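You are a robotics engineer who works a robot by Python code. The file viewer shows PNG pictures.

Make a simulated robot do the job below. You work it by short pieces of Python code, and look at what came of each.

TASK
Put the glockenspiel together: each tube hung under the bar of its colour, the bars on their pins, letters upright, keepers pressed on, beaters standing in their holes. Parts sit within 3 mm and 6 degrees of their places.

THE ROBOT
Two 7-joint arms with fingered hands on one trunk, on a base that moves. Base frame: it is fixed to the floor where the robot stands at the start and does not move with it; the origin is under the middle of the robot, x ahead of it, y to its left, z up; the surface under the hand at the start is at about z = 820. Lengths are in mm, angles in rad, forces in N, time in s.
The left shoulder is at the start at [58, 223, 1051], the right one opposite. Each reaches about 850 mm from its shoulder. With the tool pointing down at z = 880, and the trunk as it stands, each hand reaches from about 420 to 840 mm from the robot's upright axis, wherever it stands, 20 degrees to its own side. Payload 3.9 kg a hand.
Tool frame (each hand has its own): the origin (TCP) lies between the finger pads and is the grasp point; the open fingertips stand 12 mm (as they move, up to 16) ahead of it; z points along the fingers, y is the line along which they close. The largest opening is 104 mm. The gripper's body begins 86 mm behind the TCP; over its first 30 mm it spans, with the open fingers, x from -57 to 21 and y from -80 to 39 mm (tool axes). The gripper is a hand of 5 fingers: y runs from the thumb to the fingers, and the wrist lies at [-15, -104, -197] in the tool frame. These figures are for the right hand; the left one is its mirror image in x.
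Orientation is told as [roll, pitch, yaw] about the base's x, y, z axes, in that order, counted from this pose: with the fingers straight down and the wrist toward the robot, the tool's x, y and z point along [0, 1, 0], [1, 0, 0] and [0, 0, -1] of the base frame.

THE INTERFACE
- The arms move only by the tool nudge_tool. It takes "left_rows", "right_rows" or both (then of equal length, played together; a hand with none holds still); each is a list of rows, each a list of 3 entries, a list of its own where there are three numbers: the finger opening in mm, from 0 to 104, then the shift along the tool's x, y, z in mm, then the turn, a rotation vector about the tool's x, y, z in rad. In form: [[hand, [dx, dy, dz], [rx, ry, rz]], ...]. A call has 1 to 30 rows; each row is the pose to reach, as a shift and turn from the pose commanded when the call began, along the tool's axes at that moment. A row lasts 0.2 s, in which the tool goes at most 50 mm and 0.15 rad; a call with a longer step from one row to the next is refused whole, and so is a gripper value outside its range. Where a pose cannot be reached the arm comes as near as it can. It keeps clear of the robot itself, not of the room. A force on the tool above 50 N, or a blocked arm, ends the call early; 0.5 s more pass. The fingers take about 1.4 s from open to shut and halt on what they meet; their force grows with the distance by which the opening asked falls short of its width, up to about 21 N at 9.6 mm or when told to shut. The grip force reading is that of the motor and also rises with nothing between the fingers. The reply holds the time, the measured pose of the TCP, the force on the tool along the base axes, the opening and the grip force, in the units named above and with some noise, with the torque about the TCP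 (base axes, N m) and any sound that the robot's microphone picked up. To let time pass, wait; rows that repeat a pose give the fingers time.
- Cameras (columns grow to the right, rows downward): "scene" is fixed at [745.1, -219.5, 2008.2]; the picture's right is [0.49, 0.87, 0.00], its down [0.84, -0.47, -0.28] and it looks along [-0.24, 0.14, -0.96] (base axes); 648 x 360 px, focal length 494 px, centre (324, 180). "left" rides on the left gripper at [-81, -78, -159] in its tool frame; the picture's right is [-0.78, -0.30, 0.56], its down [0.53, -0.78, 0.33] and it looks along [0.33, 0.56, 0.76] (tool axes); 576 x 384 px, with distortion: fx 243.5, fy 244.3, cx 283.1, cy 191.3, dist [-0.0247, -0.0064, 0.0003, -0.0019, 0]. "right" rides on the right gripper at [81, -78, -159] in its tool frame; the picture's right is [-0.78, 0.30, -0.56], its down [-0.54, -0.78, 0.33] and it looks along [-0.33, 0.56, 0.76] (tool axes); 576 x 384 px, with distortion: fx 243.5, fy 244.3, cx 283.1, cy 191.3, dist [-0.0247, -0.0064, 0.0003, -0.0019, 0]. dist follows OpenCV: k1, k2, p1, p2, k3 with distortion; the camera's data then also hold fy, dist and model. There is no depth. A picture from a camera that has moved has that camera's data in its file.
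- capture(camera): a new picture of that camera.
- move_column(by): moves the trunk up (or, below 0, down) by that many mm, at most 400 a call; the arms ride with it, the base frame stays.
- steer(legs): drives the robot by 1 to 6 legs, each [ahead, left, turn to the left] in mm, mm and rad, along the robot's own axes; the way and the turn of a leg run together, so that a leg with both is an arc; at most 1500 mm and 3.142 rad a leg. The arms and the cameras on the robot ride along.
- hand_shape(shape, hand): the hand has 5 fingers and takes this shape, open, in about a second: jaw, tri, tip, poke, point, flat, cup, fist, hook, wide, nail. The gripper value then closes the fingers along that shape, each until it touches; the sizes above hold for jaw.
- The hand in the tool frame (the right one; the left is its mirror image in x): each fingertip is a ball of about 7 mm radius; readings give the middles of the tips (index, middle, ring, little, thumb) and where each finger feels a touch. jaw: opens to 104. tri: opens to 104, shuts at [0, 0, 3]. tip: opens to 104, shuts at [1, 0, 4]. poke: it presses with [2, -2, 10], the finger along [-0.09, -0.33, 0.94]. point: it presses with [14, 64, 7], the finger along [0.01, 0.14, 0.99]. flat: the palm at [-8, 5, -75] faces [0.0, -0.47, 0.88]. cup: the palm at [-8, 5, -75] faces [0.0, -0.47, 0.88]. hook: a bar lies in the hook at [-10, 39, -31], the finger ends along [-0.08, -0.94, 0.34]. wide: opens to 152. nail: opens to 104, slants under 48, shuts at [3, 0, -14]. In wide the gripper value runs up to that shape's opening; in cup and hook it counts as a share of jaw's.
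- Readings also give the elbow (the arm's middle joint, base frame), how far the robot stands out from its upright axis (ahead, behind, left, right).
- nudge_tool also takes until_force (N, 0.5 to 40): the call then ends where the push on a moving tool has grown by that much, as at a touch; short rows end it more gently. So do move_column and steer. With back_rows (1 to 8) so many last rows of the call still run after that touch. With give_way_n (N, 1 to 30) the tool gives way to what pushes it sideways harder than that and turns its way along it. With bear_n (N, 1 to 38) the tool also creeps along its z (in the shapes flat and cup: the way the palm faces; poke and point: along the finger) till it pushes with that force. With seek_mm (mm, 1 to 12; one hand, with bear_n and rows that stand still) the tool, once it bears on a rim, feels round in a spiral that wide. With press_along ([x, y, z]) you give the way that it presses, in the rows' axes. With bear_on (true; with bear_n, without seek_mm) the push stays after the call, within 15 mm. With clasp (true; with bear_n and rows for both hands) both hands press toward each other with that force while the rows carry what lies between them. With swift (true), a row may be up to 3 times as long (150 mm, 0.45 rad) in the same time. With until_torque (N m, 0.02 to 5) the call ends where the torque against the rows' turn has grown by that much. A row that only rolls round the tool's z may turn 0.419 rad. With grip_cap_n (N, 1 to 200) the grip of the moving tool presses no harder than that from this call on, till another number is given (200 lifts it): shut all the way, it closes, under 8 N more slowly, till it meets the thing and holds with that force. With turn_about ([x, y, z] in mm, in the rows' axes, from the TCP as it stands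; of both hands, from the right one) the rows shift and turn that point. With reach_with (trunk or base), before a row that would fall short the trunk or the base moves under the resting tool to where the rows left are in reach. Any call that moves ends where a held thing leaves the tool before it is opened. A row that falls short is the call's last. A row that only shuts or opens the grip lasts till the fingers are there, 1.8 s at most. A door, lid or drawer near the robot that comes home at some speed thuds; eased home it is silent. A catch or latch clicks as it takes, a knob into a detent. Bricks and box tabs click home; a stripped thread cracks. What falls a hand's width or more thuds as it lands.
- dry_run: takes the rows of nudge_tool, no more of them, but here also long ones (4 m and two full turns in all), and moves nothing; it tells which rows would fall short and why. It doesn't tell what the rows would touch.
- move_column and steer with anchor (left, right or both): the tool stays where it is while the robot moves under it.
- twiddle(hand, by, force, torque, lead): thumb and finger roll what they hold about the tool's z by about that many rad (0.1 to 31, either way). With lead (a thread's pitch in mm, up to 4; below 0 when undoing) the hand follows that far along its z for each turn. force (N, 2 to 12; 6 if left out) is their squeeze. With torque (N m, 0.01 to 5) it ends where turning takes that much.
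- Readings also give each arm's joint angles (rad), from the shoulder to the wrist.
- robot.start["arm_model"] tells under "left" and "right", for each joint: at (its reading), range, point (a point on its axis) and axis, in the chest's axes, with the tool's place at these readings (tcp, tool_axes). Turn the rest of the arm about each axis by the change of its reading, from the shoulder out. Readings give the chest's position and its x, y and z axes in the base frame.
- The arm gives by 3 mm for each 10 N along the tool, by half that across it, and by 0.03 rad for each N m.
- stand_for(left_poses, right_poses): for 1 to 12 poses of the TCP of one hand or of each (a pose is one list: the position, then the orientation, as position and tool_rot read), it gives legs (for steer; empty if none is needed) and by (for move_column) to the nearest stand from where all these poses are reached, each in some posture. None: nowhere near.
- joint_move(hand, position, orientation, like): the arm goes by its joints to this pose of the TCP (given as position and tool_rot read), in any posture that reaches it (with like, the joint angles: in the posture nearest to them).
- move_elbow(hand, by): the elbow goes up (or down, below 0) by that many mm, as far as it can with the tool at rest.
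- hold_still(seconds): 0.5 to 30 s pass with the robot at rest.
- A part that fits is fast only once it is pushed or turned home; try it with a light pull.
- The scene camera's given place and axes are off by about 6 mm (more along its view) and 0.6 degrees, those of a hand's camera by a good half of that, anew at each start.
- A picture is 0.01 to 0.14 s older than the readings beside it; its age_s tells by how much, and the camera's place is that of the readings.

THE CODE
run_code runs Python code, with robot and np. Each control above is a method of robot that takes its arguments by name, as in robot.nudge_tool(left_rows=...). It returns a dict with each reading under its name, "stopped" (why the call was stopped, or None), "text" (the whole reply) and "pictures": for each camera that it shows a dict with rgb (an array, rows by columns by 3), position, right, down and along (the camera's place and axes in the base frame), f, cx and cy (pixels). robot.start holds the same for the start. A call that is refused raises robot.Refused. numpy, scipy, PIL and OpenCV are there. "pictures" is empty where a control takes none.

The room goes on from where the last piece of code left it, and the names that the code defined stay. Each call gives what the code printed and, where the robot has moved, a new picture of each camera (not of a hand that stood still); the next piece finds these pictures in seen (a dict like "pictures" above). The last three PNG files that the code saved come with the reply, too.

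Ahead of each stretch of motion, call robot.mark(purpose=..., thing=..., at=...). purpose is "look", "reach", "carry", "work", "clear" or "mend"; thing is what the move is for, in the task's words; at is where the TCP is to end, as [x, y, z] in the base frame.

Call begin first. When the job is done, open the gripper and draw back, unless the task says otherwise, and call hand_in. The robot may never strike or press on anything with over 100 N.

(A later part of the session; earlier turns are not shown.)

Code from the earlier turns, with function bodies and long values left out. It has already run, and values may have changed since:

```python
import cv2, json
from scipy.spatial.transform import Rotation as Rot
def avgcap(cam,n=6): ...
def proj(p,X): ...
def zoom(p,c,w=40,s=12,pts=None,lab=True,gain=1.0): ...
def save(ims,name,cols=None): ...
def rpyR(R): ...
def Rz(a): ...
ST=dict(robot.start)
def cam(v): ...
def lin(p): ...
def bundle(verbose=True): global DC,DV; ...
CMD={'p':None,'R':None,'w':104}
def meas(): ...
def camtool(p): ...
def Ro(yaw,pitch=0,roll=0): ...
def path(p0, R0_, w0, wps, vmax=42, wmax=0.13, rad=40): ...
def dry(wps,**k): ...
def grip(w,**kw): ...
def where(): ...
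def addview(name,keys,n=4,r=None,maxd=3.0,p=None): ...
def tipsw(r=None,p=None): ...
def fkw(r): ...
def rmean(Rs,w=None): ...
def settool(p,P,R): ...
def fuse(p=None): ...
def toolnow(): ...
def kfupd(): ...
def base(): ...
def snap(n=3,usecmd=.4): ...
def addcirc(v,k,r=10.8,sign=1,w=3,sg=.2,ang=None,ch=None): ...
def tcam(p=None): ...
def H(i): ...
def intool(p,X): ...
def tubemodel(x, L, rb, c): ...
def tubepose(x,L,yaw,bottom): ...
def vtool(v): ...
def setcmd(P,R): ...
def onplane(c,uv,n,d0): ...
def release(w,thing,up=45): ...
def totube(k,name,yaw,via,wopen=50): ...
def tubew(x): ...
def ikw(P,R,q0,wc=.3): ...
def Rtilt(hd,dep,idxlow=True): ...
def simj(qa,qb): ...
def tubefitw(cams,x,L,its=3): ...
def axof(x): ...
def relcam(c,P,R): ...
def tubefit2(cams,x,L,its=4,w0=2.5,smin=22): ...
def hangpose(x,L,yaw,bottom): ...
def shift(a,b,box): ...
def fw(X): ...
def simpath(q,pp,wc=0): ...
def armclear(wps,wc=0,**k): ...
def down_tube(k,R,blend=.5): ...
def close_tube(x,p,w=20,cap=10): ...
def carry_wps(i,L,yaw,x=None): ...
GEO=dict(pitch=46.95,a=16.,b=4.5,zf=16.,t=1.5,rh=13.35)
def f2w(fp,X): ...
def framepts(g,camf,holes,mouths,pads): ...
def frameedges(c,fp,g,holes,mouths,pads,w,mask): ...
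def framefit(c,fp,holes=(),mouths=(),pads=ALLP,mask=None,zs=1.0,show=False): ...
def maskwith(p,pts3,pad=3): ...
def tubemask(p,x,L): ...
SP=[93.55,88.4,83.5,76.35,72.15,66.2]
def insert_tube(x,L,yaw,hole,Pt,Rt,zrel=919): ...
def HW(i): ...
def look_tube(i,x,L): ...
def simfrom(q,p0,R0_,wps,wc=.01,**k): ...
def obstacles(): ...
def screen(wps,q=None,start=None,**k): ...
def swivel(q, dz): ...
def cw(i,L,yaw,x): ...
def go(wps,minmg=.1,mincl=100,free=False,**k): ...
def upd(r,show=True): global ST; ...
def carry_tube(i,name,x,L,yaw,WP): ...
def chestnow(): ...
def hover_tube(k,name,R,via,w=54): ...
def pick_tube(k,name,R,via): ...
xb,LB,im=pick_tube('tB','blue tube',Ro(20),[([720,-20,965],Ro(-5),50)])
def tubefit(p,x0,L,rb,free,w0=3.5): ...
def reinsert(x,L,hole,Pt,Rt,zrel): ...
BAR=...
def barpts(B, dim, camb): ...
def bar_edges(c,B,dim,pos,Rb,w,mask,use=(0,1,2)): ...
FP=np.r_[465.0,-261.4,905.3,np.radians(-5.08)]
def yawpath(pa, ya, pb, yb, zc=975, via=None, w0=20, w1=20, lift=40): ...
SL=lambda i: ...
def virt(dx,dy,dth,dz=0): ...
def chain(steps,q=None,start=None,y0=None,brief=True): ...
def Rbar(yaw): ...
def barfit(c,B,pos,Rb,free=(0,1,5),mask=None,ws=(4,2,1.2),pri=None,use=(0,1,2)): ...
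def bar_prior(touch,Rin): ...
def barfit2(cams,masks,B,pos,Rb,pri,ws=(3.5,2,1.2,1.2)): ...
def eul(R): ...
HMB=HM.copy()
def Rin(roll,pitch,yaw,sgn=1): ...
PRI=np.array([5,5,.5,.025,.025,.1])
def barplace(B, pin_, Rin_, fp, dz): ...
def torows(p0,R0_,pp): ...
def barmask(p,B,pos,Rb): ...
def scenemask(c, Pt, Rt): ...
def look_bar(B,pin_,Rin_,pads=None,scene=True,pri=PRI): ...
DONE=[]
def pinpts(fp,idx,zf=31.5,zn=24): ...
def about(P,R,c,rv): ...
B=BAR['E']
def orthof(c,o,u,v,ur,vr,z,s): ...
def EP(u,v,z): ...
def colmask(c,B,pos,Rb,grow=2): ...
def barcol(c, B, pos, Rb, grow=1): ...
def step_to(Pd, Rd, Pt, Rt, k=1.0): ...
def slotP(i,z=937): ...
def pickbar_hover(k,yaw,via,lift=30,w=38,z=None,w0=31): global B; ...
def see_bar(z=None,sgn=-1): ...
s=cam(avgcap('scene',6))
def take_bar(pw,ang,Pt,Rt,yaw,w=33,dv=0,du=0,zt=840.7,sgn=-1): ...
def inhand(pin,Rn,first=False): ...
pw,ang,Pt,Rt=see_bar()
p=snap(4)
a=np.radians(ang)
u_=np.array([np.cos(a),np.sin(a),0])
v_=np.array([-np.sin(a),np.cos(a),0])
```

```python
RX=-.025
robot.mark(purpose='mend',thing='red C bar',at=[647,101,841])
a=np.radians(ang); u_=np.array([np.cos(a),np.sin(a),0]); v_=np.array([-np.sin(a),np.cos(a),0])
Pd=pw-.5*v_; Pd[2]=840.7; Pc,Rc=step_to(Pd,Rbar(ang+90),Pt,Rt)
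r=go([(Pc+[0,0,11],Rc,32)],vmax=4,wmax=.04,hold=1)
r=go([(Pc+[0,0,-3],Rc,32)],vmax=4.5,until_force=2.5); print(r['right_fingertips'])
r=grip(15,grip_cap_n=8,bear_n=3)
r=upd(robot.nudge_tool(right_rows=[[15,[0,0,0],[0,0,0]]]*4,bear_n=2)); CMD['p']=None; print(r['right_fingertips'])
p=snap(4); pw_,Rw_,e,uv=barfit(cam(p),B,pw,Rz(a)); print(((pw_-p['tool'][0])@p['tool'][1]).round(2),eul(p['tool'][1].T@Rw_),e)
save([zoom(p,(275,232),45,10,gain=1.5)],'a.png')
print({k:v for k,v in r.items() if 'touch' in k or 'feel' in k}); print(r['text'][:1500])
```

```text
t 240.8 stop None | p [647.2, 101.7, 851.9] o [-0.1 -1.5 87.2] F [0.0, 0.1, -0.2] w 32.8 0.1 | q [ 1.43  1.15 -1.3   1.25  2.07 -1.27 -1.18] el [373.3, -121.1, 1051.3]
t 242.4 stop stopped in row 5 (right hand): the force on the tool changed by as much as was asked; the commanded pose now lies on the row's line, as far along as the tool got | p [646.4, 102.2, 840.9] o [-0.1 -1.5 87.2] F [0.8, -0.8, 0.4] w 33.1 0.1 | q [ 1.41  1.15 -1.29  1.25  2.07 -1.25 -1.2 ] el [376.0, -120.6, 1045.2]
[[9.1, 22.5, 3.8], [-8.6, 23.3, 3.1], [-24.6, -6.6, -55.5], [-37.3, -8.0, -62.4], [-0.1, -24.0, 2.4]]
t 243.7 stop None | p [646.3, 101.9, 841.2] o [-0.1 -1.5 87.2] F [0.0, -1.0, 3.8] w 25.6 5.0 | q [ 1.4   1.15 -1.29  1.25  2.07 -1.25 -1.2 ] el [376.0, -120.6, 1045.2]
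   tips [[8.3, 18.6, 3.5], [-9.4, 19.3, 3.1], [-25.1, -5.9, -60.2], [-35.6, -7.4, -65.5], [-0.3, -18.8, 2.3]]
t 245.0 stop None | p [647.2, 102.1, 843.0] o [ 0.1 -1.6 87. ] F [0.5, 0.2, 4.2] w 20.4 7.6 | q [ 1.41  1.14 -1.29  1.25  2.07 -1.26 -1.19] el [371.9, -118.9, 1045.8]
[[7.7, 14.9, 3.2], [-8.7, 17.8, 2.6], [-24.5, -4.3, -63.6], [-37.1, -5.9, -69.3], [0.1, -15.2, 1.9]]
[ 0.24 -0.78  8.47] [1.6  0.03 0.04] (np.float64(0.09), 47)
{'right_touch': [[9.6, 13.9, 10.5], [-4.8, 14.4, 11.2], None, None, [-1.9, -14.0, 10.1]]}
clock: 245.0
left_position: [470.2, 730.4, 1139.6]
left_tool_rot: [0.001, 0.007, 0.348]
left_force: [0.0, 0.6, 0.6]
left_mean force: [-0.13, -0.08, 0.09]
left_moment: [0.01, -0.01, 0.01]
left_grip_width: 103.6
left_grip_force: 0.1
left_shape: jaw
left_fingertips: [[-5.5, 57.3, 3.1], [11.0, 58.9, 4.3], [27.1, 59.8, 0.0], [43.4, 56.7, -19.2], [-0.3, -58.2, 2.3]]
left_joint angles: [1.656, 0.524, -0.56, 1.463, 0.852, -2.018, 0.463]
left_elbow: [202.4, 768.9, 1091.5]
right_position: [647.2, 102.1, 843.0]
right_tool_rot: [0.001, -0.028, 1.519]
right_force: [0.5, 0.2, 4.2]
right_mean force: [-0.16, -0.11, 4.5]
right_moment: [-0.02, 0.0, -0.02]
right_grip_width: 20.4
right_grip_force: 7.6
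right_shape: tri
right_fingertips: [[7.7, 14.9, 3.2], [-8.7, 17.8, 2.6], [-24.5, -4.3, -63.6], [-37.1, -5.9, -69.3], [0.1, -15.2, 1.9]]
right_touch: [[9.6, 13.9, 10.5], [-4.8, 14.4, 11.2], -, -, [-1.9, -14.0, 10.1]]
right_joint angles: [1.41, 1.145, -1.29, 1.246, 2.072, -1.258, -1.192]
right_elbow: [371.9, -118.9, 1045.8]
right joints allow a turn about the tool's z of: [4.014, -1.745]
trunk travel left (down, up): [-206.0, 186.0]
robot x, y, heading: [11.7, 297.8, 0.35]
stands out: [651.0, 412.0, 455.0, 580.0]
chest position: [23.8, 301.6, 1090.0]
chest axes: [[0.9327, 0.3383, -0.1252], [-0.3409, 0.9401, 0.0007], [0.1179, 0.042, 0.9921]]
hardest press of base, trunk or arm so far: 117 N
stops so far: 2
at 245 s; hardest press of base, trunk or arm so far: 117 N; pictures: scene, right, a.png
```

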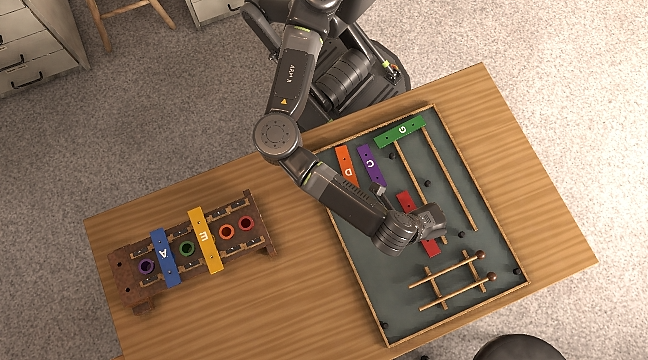

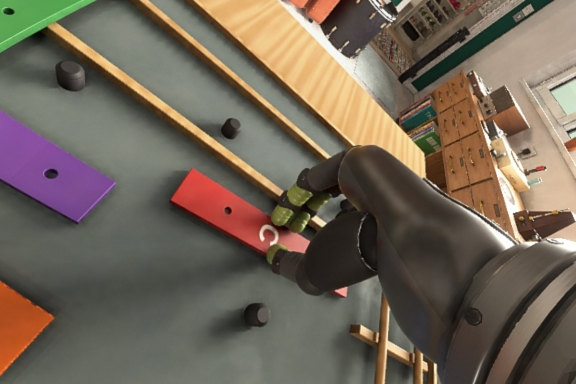

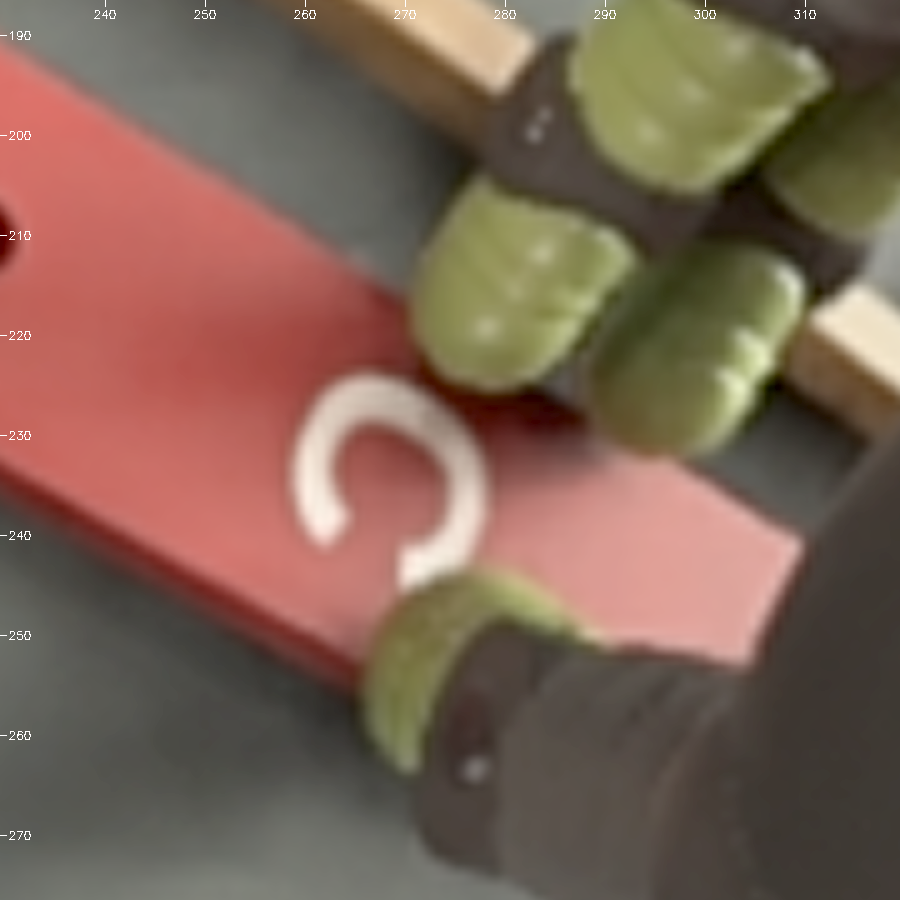

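```python
p0,R0_=base(); robot.mark(purpose='carry',thing=B['name'],at=slotP(1).round().tolist())
r=go([(p0+[0,0,5],R0_,15)],vmax=2)
r=go([(p0+[0,0,24],R0_,15)],vmax=7); print(r['right_fingertips'],r['right_touch'])
pin,Rn=inhand(np.array([0,-.5,9.6]),Rin(0,0,-2,-1),first=True)
```

```text
t 246.3 stop None | p [647.0, 101.8, 846.1] o [ 0.  -1.7 87.2] F [-0.4, 0.2, -0.1] w 20.9 8.2 | q [ 1.41  1.15 -1.29  1.25  2.07 -1.26 -1.18] el [371.1, -116.3, 1047.1]
t 247.4 stop None | p [647.3, 101.6, 865.9] o [ 0.  -1.7 87.2] F [-0.7, -0.2, -0.2] w 20.9 8.0 | q [ 1.44  1.15 -1.27  1.26  2.06 -1.3  -1.16] el [370.5, -118.0, 1052.1]
[[9.3, 14.0, 3.1], [-8.7, 17.8, 2.6], [-25.0, -5.4, -65.5], [-36.9, -5.7, -69.9], [0.1, -15.2, 1.9]] [[12.6, 14.1, 10.4], [-4.5, 13.2, 11.2], None, None, [-5.0, -14.6, 10.0]]
hand [-0.11 -0.45  9.53] [ 0.7   0.42 -1.69] (np.float64(0.05), [52])
scene [ 0.61 -0.69  9.52] [ 0.7   0.42 -1.61] (np.float64(0.1), 84)
at 247 s; hardest press of base, trunk or arm so far: 117 N; pictures: scene, right, a.png
```

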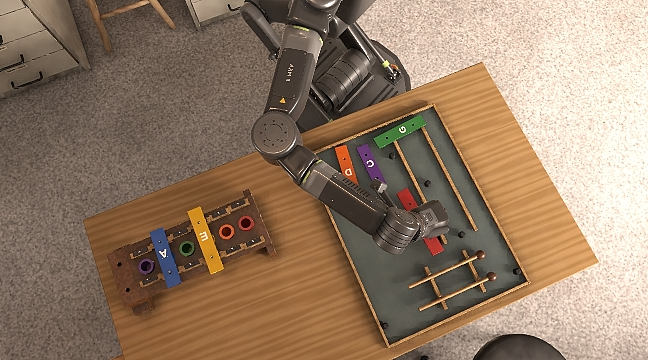

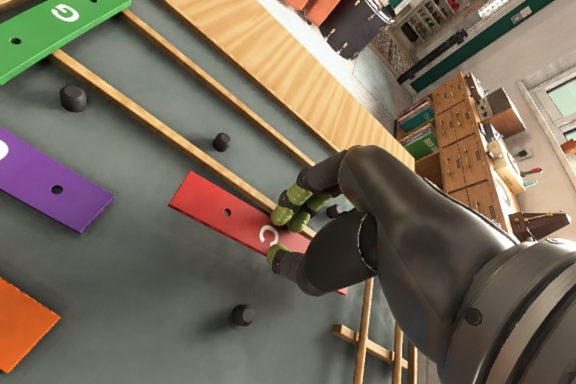

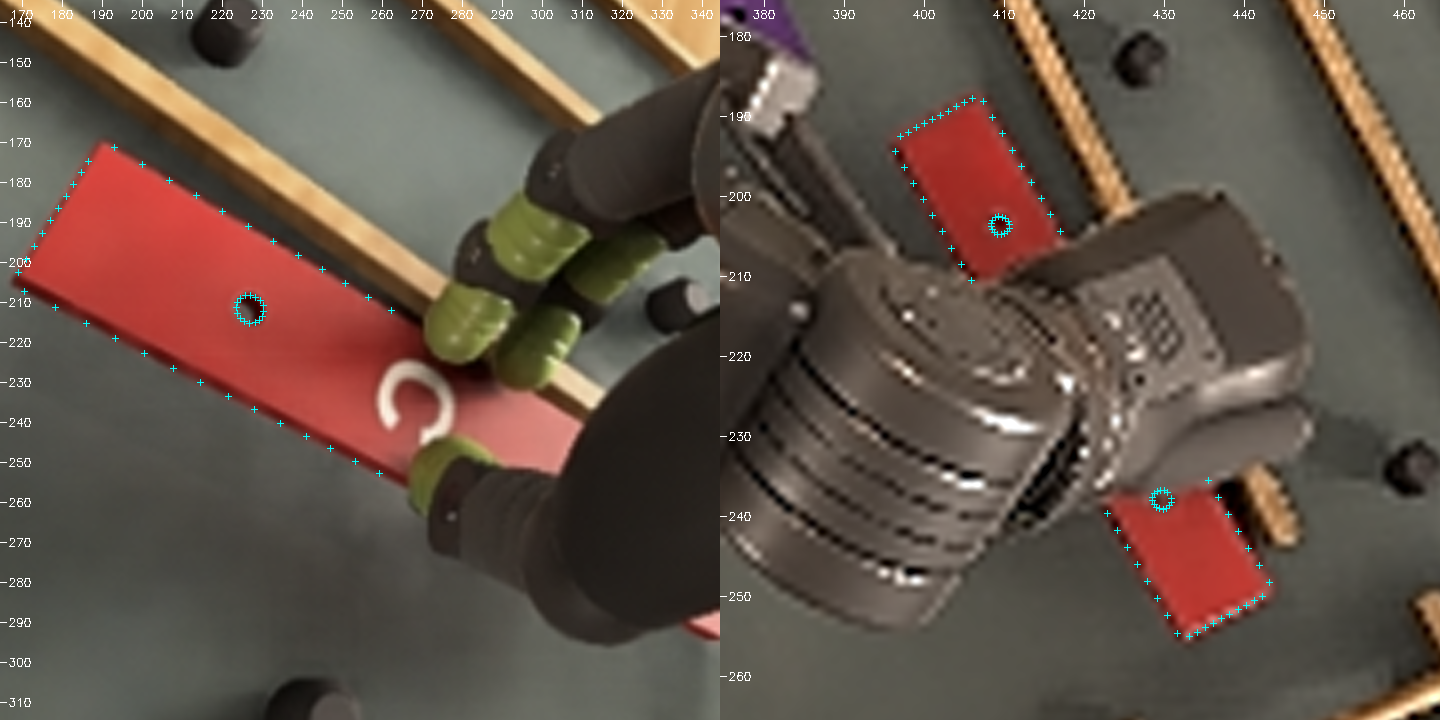

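```python
Ph,Rh=barplace(B,pin,Rn,FP,23); print(Ph,np.degrees(rpyR(Rh)))
b0=np.r_[ST['robot x, y, heading'][:2],0]; th0=ST['robot x, y, heading'][2]; b1=np.array([-13,-8,0.]); dth=-.15
Pp=b0+Rz(-dth)@(Ph+[8,10,24]-b1); Rp=Rz(-dth)@Rh
p0,R0_=base(); wp=[(p0+[-5,0,40],R0_,15),(Pp,Rp,15)]
sc=screen(wp,vmax=28); print(Pp.round(),sc)
CHOV,_=virt(*(b1-b0)[:2],dth); print(screen([(Ph,Rh,15),(Ph-[0,0,23],Rh,15)],q=sc['q'],start=(Ph+[8,10,24],Rh))); CHOV=None
leg=Rz(-(th0+dth/2))@(b1-b0); print(leg)
r=go(wp,vmax=28,rad=25)
r=upd(robot.steer(legs=[[float(leg[0]),float(leg[1]),dth]])); CMD['p']=None; print(r['robot x, y, heading'],r['right_touch'],r['chest position'],r['left_position'])
```

```text
[ 464.86243584 -261.05084703  958.45257133] [-0.39635536 -0.71250709 83.23415519]
[528. 130. 982.] {'elbow': 180, 'link': 180, 'mg': np.float64(0.59), 'j': 6, 'err': np.float64(0.0), 'q': array([ 1.62,  1.35, -1.18,  1.78,  2.09, -1.41, -0.79]), 'el': array([ 327., -165., 1085.])}
{'elbow': 227, 'link': 187, 'mg': np.float64(0.63), 'j': 6, 'err': np.float64(0.0), 'q': array([ 1.52,  1.42, -1.23,  1.83,  2.08, -1.3 , -0.87]), 'el': array([ 210., -522., 1079.])}
[-106.8109557  -287.60241609    0.        ]
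t 249.5 stop None | p [529.6, 131.6, 981.8] o [-0.1 -0.6 91.7] F [0.0, -0.3, -1.1] w 20.9 7.8 | q [ 1.59  1.35 -1.14  1.78  2.08 -1.43 -0.78] el [325.9, -160.9, 1083.1]
t 252.0 stop None | p [469.5, -258.5, 982.0] o [-0.1 -0.6 83.1] F [-0.1, -0.3, 0.0] w 20.9 7.7 | q [ 1.59  1.35 -1.14  1.77  2.08 -1.43 -0.78] el [224.1, -516.1, 1083.3]
[-8.7, -16.8, 0.191] [[12.9, 14.1, 10.4], [-6.0, 14.5, 11.0], None, None, [-4.9, -15.2, 9.6]] [-4.9, -14.4, 1089.1] [502.6, 340.8, 1140.8]
at 252 s; hardest press of base, trunk or arm so far: 117 N; pictures: scene, right, left
```

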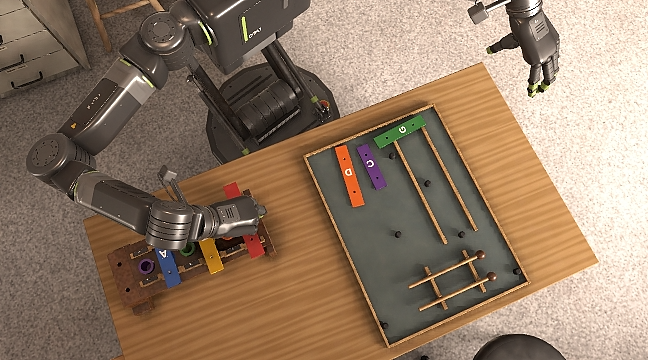

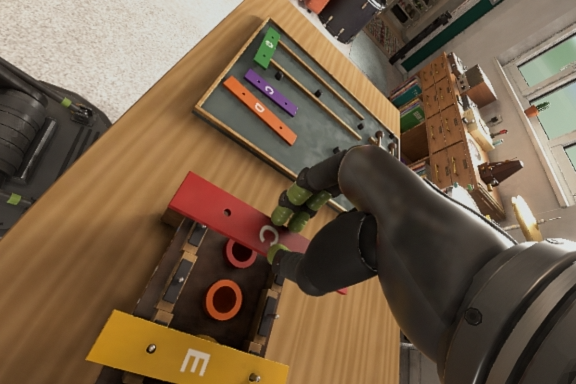

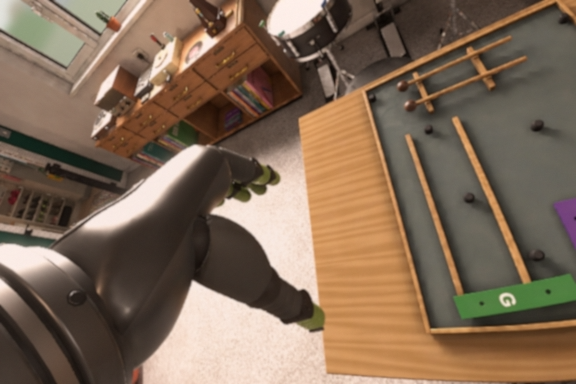

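```python
def donemask(p,m,grow=0):
    for k in DONE:
        Bk=BAR[k]; q=f2w(FP,np.array([[a*Bk['dim'][0]/2,-GEO['pitch']*(Bk['slot']-1)+b*15.5,GEO['zf']+z] for a in (1,-1) for b in (1,-1) for z in (0,5)]))
        cv2.fillPoly(m,[cv2.convexHull(proj(cam(p),q).round().astype(np.int32))],1)
    return m
def look_bar(B,pin_,Rin_,pri=PRI,show=True):
    p=snap(4,usecmd=.2); Pt,Rt=p['tool']; m=donemask(p,barmask(p,B,pin_,Rin_))
    free=[i for i in range(1,7) if i not in [BAR[k]['slot'] for k in DONE]]
    fp,e,im2=framefit(cam(p),FP,(),free,[(i,f) for i in free for f in (0,1)],mask=m,show=True,zs=.7)
    print('frame',fp[:3].round(2),np.degrees(fp[3]).round(2),e)
    p1,R1_,e1,uv=barfit2([tcam(p)],[HMB],B,pin_,Rin_,pri); print('hand only',p1.round(2),eul(R1_),e1)
    s=cam(avgcap('scene',6)); ms=barcol(s,B,None,None,2)
    pw,Rw,e,uv2=barfit(s,B,Pt+Rt@p1,Rt@R1_,mask=ms,ws=(2.5,1.5,1.2,1.2)); print('scene only',((pw-Pt)@Rt).round(2),eul(Rt.T@Rw),e)
    def offs(fp,pw,Rw,t):
        Rf=Rz(fp[3]).T@Rw; cf=(pw-fp[:3])@Rz(fp[3])-[0,-GEO['pitch']*(B['slot']-1),GEO['zf']+5]; h=np.array([B['sp']/2,0,0])
        print(t,'far',(cf+Rf@h-h).round(2),'near',(cf-Rf@h+h).round(2),'rpy',np.degrees(Rot.from_matrix(Rf).as_euler('xyz')).round(2))
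    offs(fp,Pt+Rt@p1,Rt@R1_,'HAND '); offs(FS,pw,Rw,'SCENE')
    global LB; LB=dict(p=p,s=s,pw=pw,Rw=Rw)
    if show:
        save([zoom(p,(255,230),70,5,pts=uv[0]),zoom(s,proj(s,Pt+Rt@p1)[0],45,8,pts=uv2 if len(uv2) else None)],'a.png'); save([cv2.resize(im2,None,fx=.75,fy=.75)],'b.png')
    return p1,R1_,fp,Pt,Rt
# frame as the scene camera sees it, from the two bars that lie on it
Sx=s
res=[]
for k in DONE:
    Bk=BAR[k]; pos=f2w(FP,[0,-GEO['pitch']*(Bk['slot']-1),GEO['zf']+5])[0]
    pw_,Rw_,e,uv=barfit(Sx,Bk,pos,Rz(FP[3]),mask=barcol(Sx,Bk,None,None,2),ws=(2.5,1.5,1.2,1.2),use=(0,2)); print(k,((pw_-pos)@Rz(FP[3])).round(2),np.degrees(np.arctan2(Rw_[1,0],Rw_[0,0])).round(2),e)
m0=np.zeros((360,648),np.uint8)
for k in DONE:
    Bk=BAR[k]; q=f2w(FP,np.array([[a*Bk['dim'][0]/2,-GEO['pitch']*(Bk['slot']-1)+b*17,GEO['zf']+z] for a in (1,-1) for b in (1,-1) for z in (0,5)])); cv2.fillPoly(m0,[cv2.convexHull(proj(Sx,q).round().astype(np.int32))],1)
try:
    FS,e,_=framefit(Sx,FP,(),[1,2,4,6],[(i,f) for i in (1,2,4,6) for f in (0,1)],mask=m0,zs=.05); print('FS',FS[:3].round(2),np.degrees(FS[3]).round(2),e)
except Exception as ex: print(ex); FS=FP.copy()
pin,Rn,fp,Pt,Rt=look_bar(B,pin,Rn)
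```

```text
A [ 0.4  -0.36  0.  ] -5.87 (np.float64(0.08), 76)
E [-0.01 -0.39  0.  ] -5.16 (np.float64(0.06), 80)
FS [ 465.46 -260.9   905.3 ] -5.24 (np.float64(0.16), 190)
frame [ 465.33 -260.54  905.92] -5.12 (np.float64(0.13), 61)
hand only [-0.24 -0.49  9.47] [ 1.19  0.11 -1.85] (np.float64(0.06), [50])
scene only [-0.05 -0.26  9.48] [ 1.19  0.1  -1.79] (np.float64(0.08), 67)
HAND  far [ 3.96  1.61 46.12] near [ 3.96  1.53 46.04] rpy [-0.58 -0.05  0.05]
SCENE far [ 3.61  2.24 46.74] near [ 3.61  2.06 46.65] rpy [-0.58 -0.05  0.11]
at 252 s; hardest press of base, trunk or arm so far: 117 N; pictures: a.png, b.png
```

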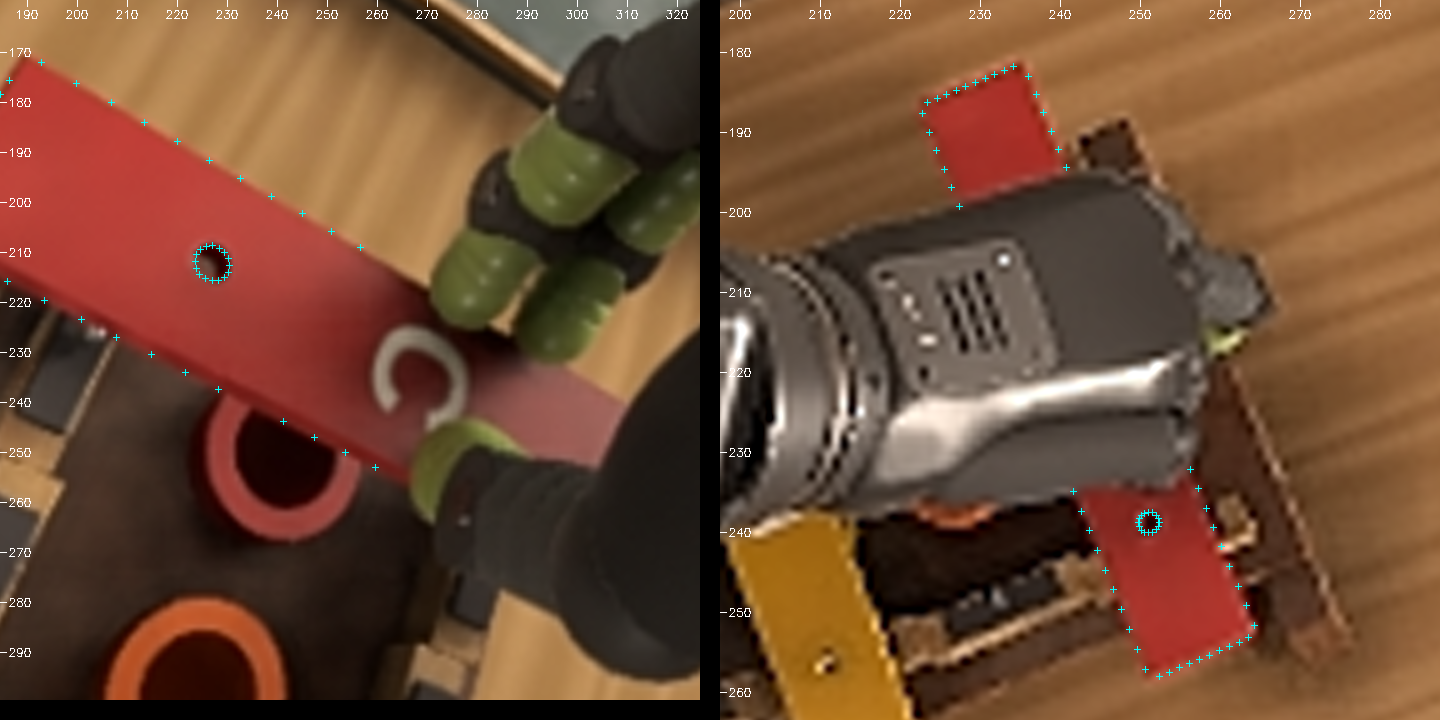

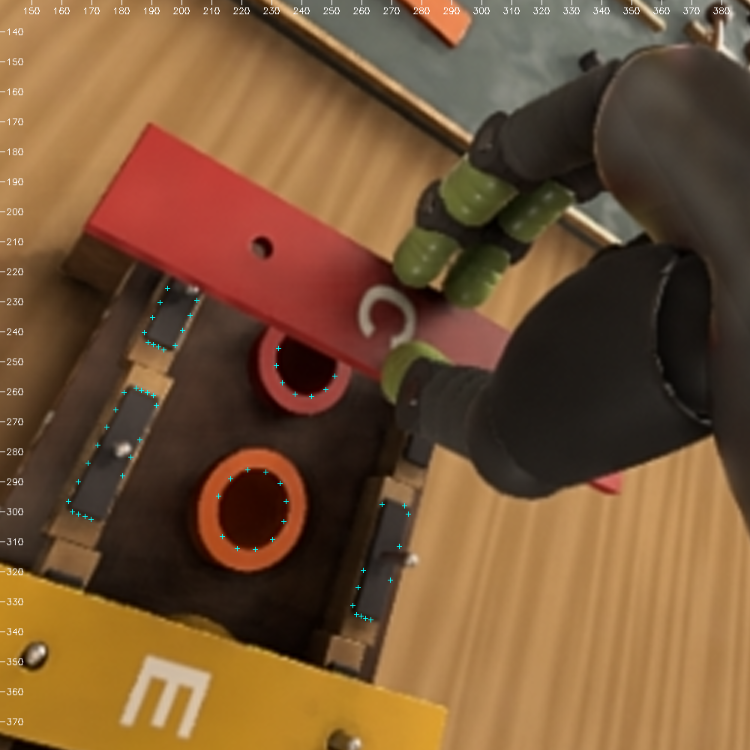

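```python
Pd,Rd=barplace(B,pin,Rn,fp,19.5); Pc,Rc=step_to(Pd,Rd,Pt,Rt)
r=go([(Pc+[0,0,10],Rc,15),(Pc,Rc,15)],vmax=7,rad=4,hold=1)
pin,Rn,fp,Pt,Rt=look_bar(B,pin,Rn)
```

```text
t 253.5 stop None | p [466.7, -259.2, 954.4] o [-0.3 -1.  83.3] F [0.3, 1.0, -1.1] w 20.9 7.4 | q [ 1.52  1.38 -1.16  1.81  2.08 -1.35 -0.83] el [212.5, -521.0, 1079.7]
frame [ 465.34 -261.62  905.39] -5.22 (np.float64(0.14), 47)
hand only [-0.24 -0.53  9.37] [ 0.61 -0.25 -1.85] (np.float64(0.09), [51])
scene only [0.61 0.39 9.39] [ 0.61 -0.25 -1.79] (np.float64(0.08), 66)
HAND  far [1.000e-02 1.840e+00 1.941e+01] near [1.000e-02 1.470e+00 1.849e+01] rpy [ 0.41 -0.57  0.23]
SCENE far [-0.87  2.02 19.5 ] near [-0.87  1.7  18.58] rpy [ 0.41 -0.56  0.2 ]
at 254 s; hardest press of base, trunk or arm so far: 117 N; pictures: scene, right, a.png, b.png
```

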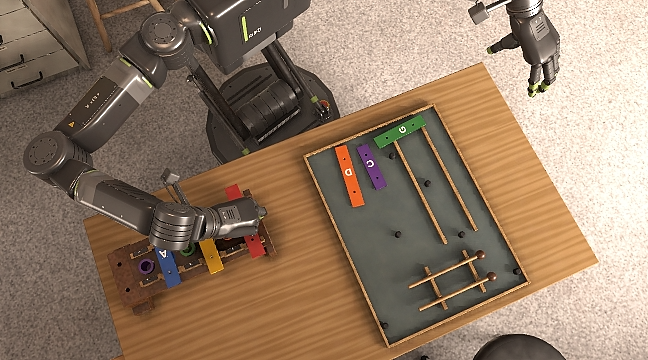

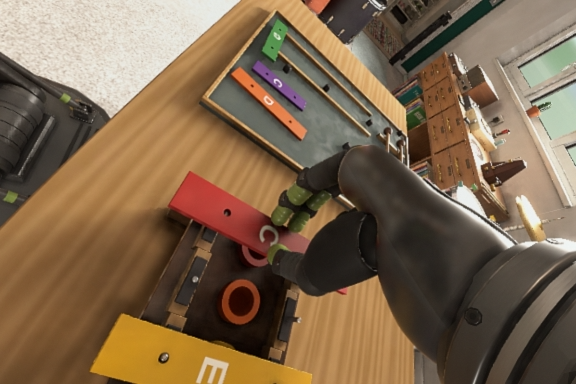

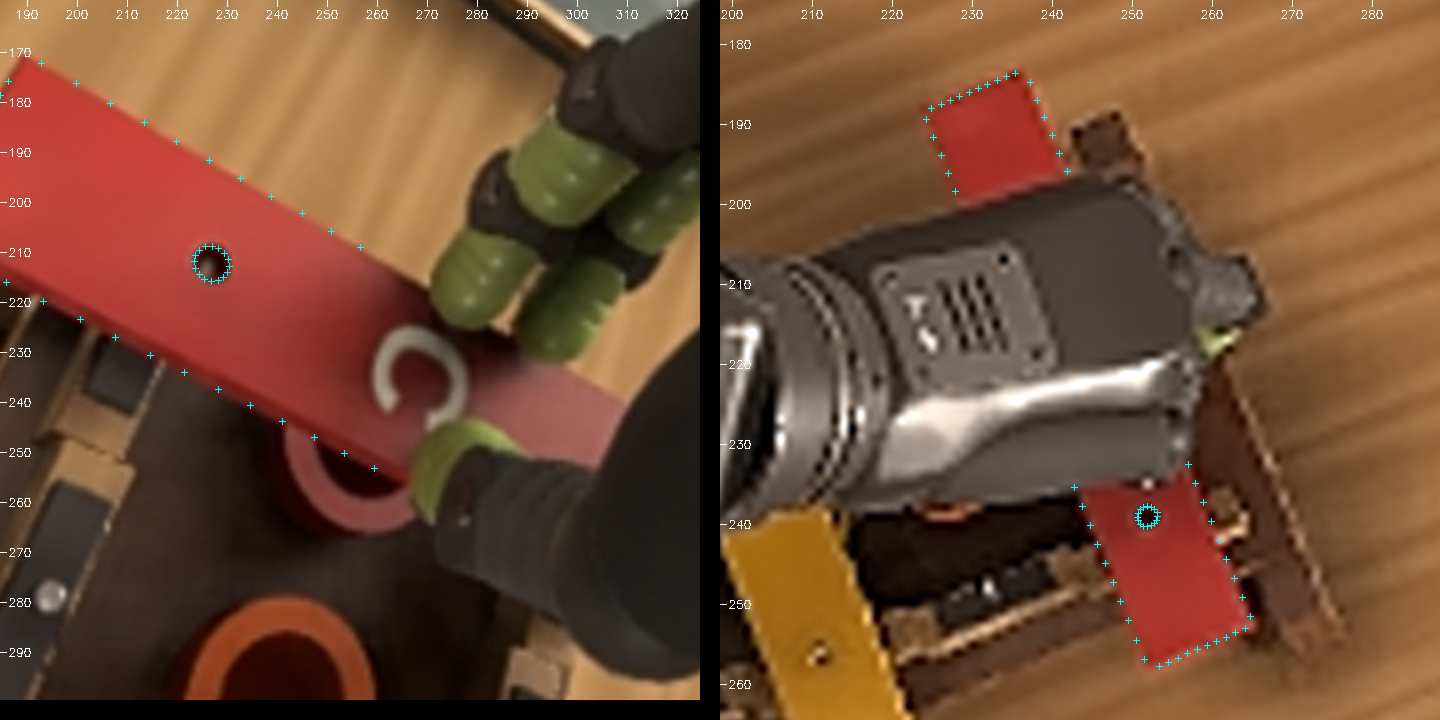

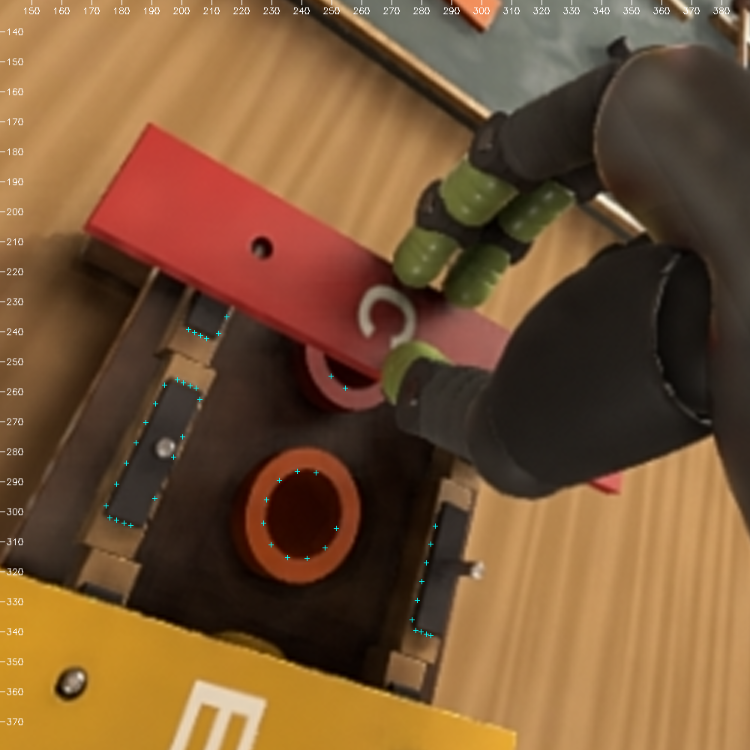

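```python
def nudge_f(du,dv,dz,yaw=0,pre=1.0,**k):
    p0,R0_=base(); dl=Rz(FP[3])@[du,dv,0]; R1_=Rz(np.radians(yaw))@R0_
    wp=[(p0+dl+[0,0,-min(pre,-dz)],R1_,CMD['w'])]+([(p0+dl+[0,0,dz],R1_,CMD['w'])] if -dz>pre else [])
    return go(wp,vmax=2.5,rad=.5,**k)
r=nudge_f(.4,-1.7,-1.5,yaw=-.15,pre=1.5,hold=1)
pin,Rn,fp,Pt,Rt=look_bar(B,pin,Rn,show=False)
```

```text
t 254.2 stop None | p [464.5, -262.4, 953.2] o [-0.2 -1.  83.3] F [-0.2, -0.2, -0.3] w 20.9 8.4 | q [ 1.52  1.39 -1.16  1.81  2.08 -1.35 -0.84] el [214.8, -524.1, 1079.2]
frame [ 464.56 -261.88  907.79] -4.98 (np.float64(0.16), 49)
hand only [-0.26 -0.72  9.27] [ 0.57 -0.22 -1.72] (np.float64(0.06), [50])
scene only [0.08 0.38 9.28] [ 0.57 -0.22 -1.83] (np.float64(0.08), 68)
HAND  far [ 0.09 -0.77 16.24] near [ 0.09 -0.46 15.48] rpy [ 0.45 -0.46 -0.19]
SCENE far [-1.02 -0.43 18.73] near [-1.01 -0.72 17.97] rpy [ 0.45 -0.47  0.18]
at 254 s; hardest press of base, trunk or arm so far: 117 N; pictures: scene
```

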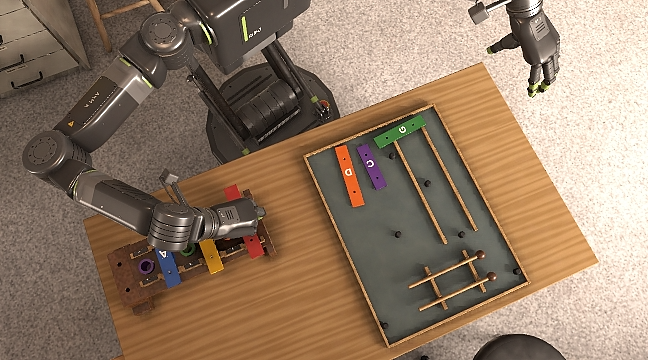

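```python
r=nudge_f(.6,.3,-7,until_force=1.5)
pin,Rn,fp,Pt,Rt=look_bar(B,pin,Rn)
```

```text
t 255.6 stop None | p [467.6, -261.1, 947.7] o [-0.3 -1.  83.1] F [-0.3, 0.0, -0.1] w 20.5 7.8 | q [ 1.5   1.39 -1.16  1.81  2.08 -1.34 -0.85] el [213.9, -522.4, 1079.5]
frame [ 465.31 -261.41  905.39] -5.15 (np.float64(0.14), 51)
hand only [0.2  0.17 9.56] [ 3.5  -5.36 -0.95] (np.float64(0.12), [51])
scene only [0.91 1.01 9.68] [ 3.54 -5.34 -1.38] (np.float64(0.09), 64)
HAND  far [ 0.7  -0.51 16.33] near [1.17 0.98 7.1 ] rpy [-2.48 -5.66 -0.92]
SCENE far [-0.09  0.27 16.3 ] near [0.37 0.89 7.1 ] rpy [-2.52 -5.64 -0.38]
at 256 s; hardest press of base, trunk or arm so far: 117 N; pictures: scene, right, a.png, b.png
```

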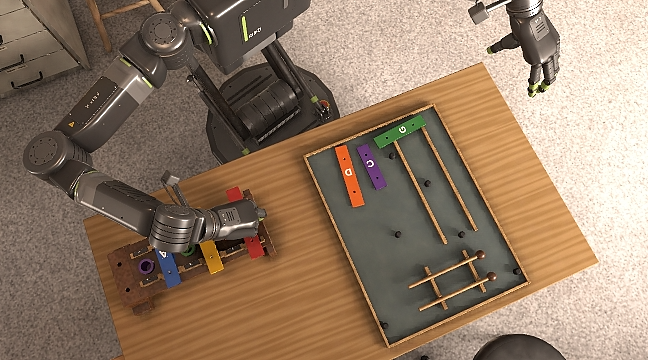

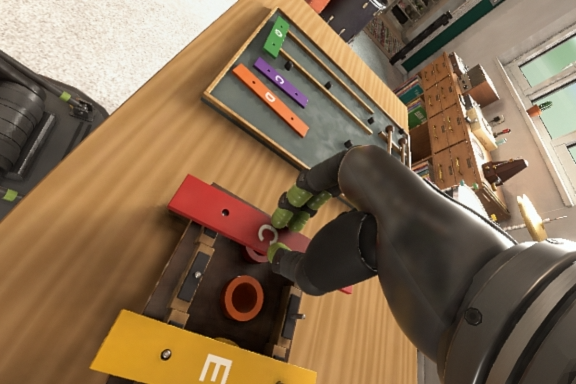

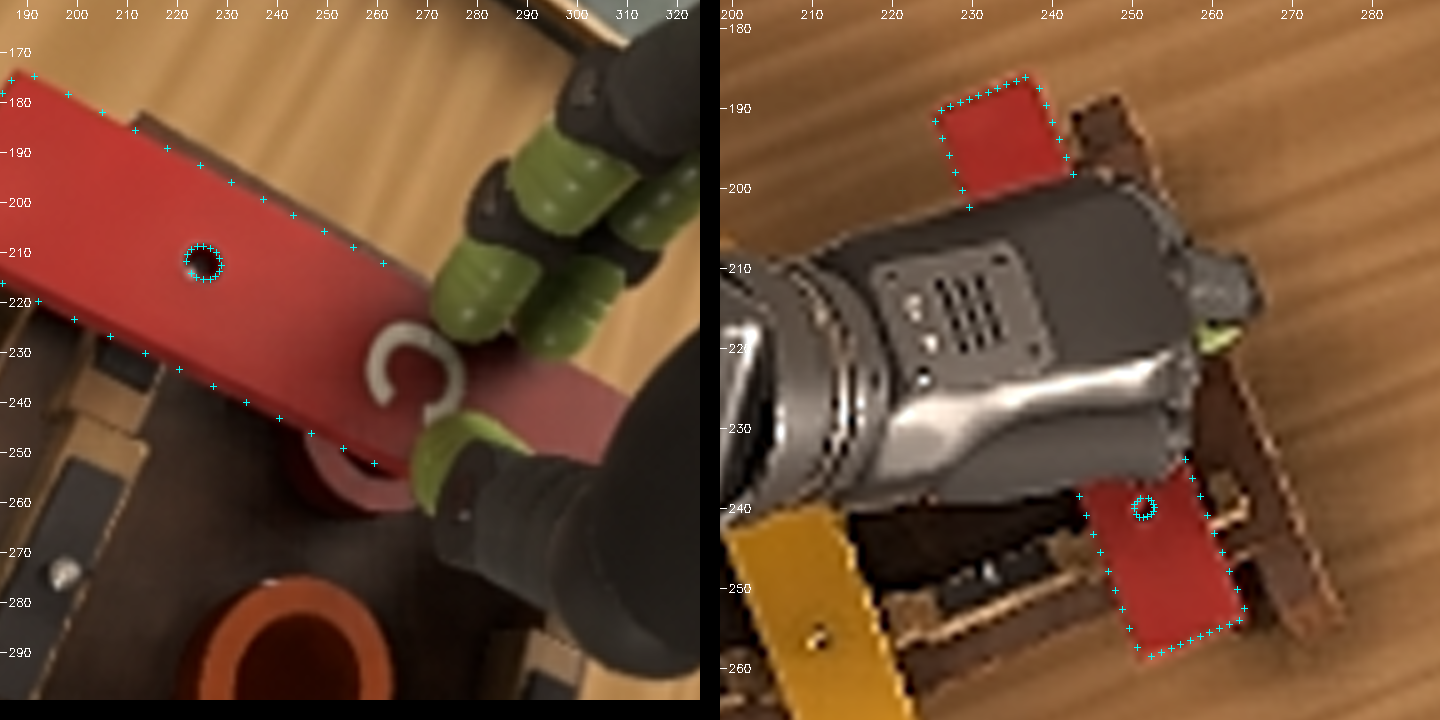

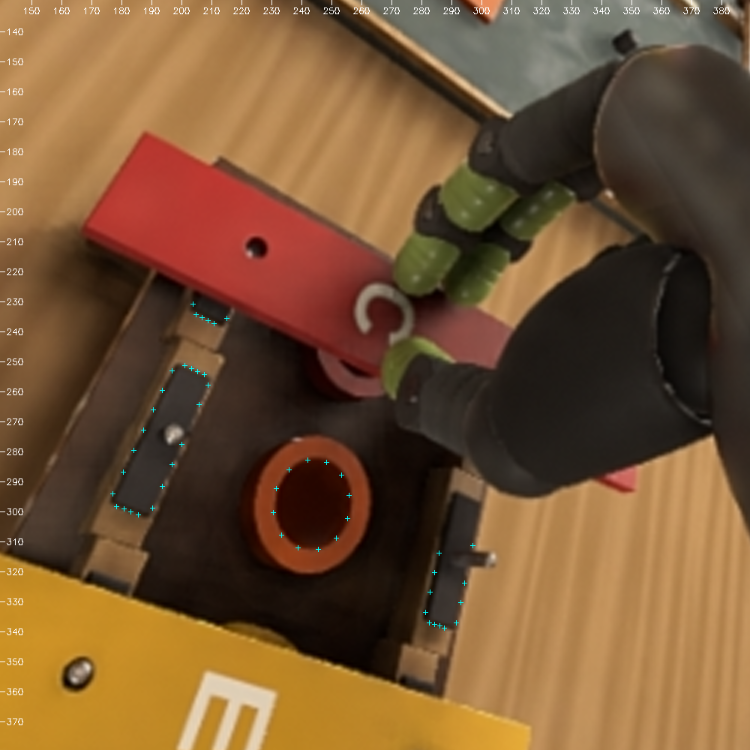

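```python
print(ST['right_touch'],ST['right_fingertips'],ST['right_grip_width'])
p=LB['p']; s=LB['s']; c=cam(p)
def pintop(fp,i,far,dz=-1): return f2w(fp,[(1 if far else -1)*SP[i-1]/2,-GEO['pitch']*(i-1),(31.5 if far else 24)+dz])[0]
ims=[]
for i,far in ((1,1),(2,1),(3,1),(4,1),(1,0),(2,0),(3,0),(4,0)):
    q=proj(Sx,pintop(FS,i,far)); ims.append(zoom(Sx,q[0],7,22,pts=q,lab=False))
save(ims,'a.png',cols=4)
ims=[]
for i,far in ((1,0),(2,0),(2,1),(3,0)):
    q=proj(c,np.array([pintop(fp,i,far),pintop(fp,i,far,-(31.5 if far else 24)+GEO['zf'])])); ims.append(zoom(p,q[0],10,18,pts=q,lab=False,gain=1.4))
q=proj(s,pintop(FS,1,1)); ims.append(zoom(s,q[0],10,18,pts=q,lab=False,gain=1.4))
save(ims,'b.png',cols=5)
```

```text
[None, [-3.5, 16.1, 10.9], None, None, [-5.0, -14.2, 10.3]] [[8.4, 12.2, 2.4], [-8.8, 18.3, 3.9], [-24.6, -3.8, -66.2], [-37.5, -4.6, -70.2], [1.1, -14.1, 1.9]] 20.5
at 256 s; hardest press of base, trunk or arm so far: 117 N; pictures: a.png, b.png
```

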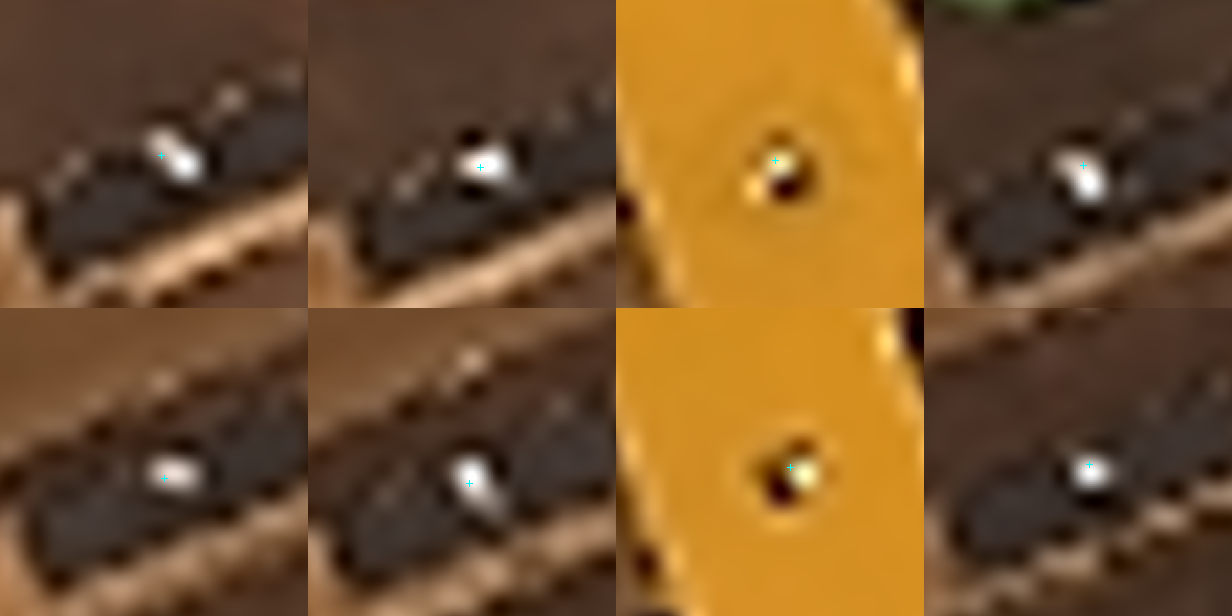

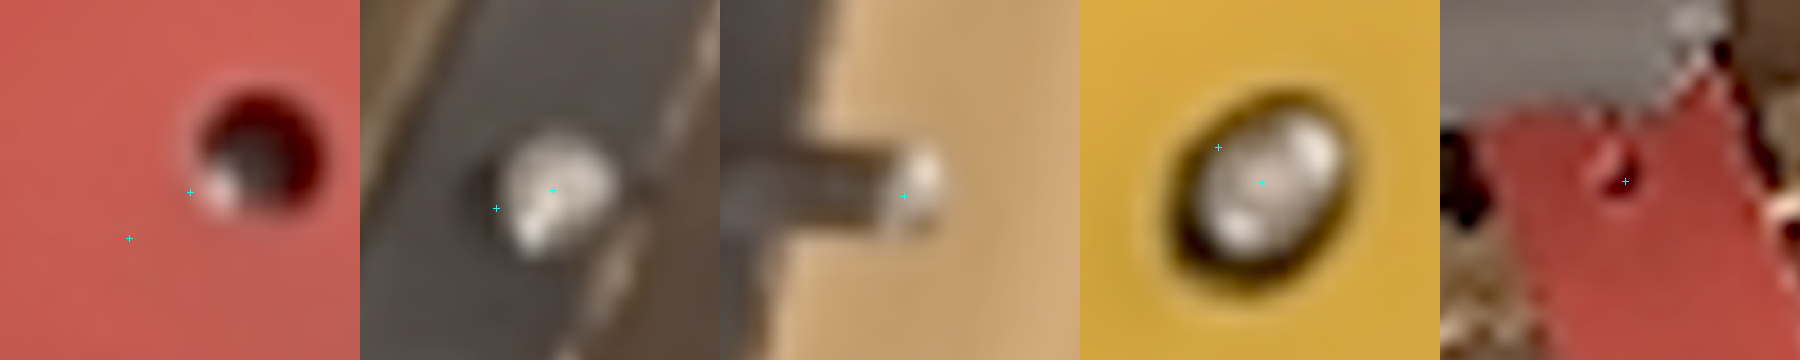

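```python
robot.mark(purpose='mend',thing='red C bar',at=slotP(1).round().tolist())
p0,R0_=base(); r=go([(p0+Rz(FP[3])@[-1.3,-.5,.3],R0_,15)],vmax=2,hold=1); print(r['right_touch'])
PRW=np.array([5,5,.7,.06,.1,.1])
pin,Rn,fp,Pt,Rt=look_bar(B,pin,Rn,pri=PRW)
```

```text
t 256.4 stop None | p [467.0, -262.4, 946.6] o [-0.4 -1.  83.1] F [0.3, -0.1, -0.1] w 20.5 8.3 | q [ 1.5   1.39 -1.16  1.81  2.08 -1.34 -0.85] el [211.2, -522.1, 1076.2]
[None, [-4.6, 15.9, 11.3], None, None, [-4.8, -12.8, 10.0]]
frame [ 465.8  -261.47  905.34] -5.21 (np.float64(0.15), 47)
hand only [0.32 0.17 9.69] [ 2.45 -7.77 -0.67] (np.float64(0.07), [48])
scene only [0.77 1.23 9.8 ] [ 2.52 -7.75 -1.18] (np.float64(0.14), 64)
HAND  far [-0.36 -1.55 17.84] near [0.6  0.37 4.61] rpy [-1.4  -8.13 -1.19]
SCENE far [-0.38 -0.56 17.78] near [0.57 0.47 4.57] rpy [-1.47 -8.12 -0.64]
at 256 s; hardest press of base, trunk or arm so far: 117 N; pictures: scene, a.png, b.png
```

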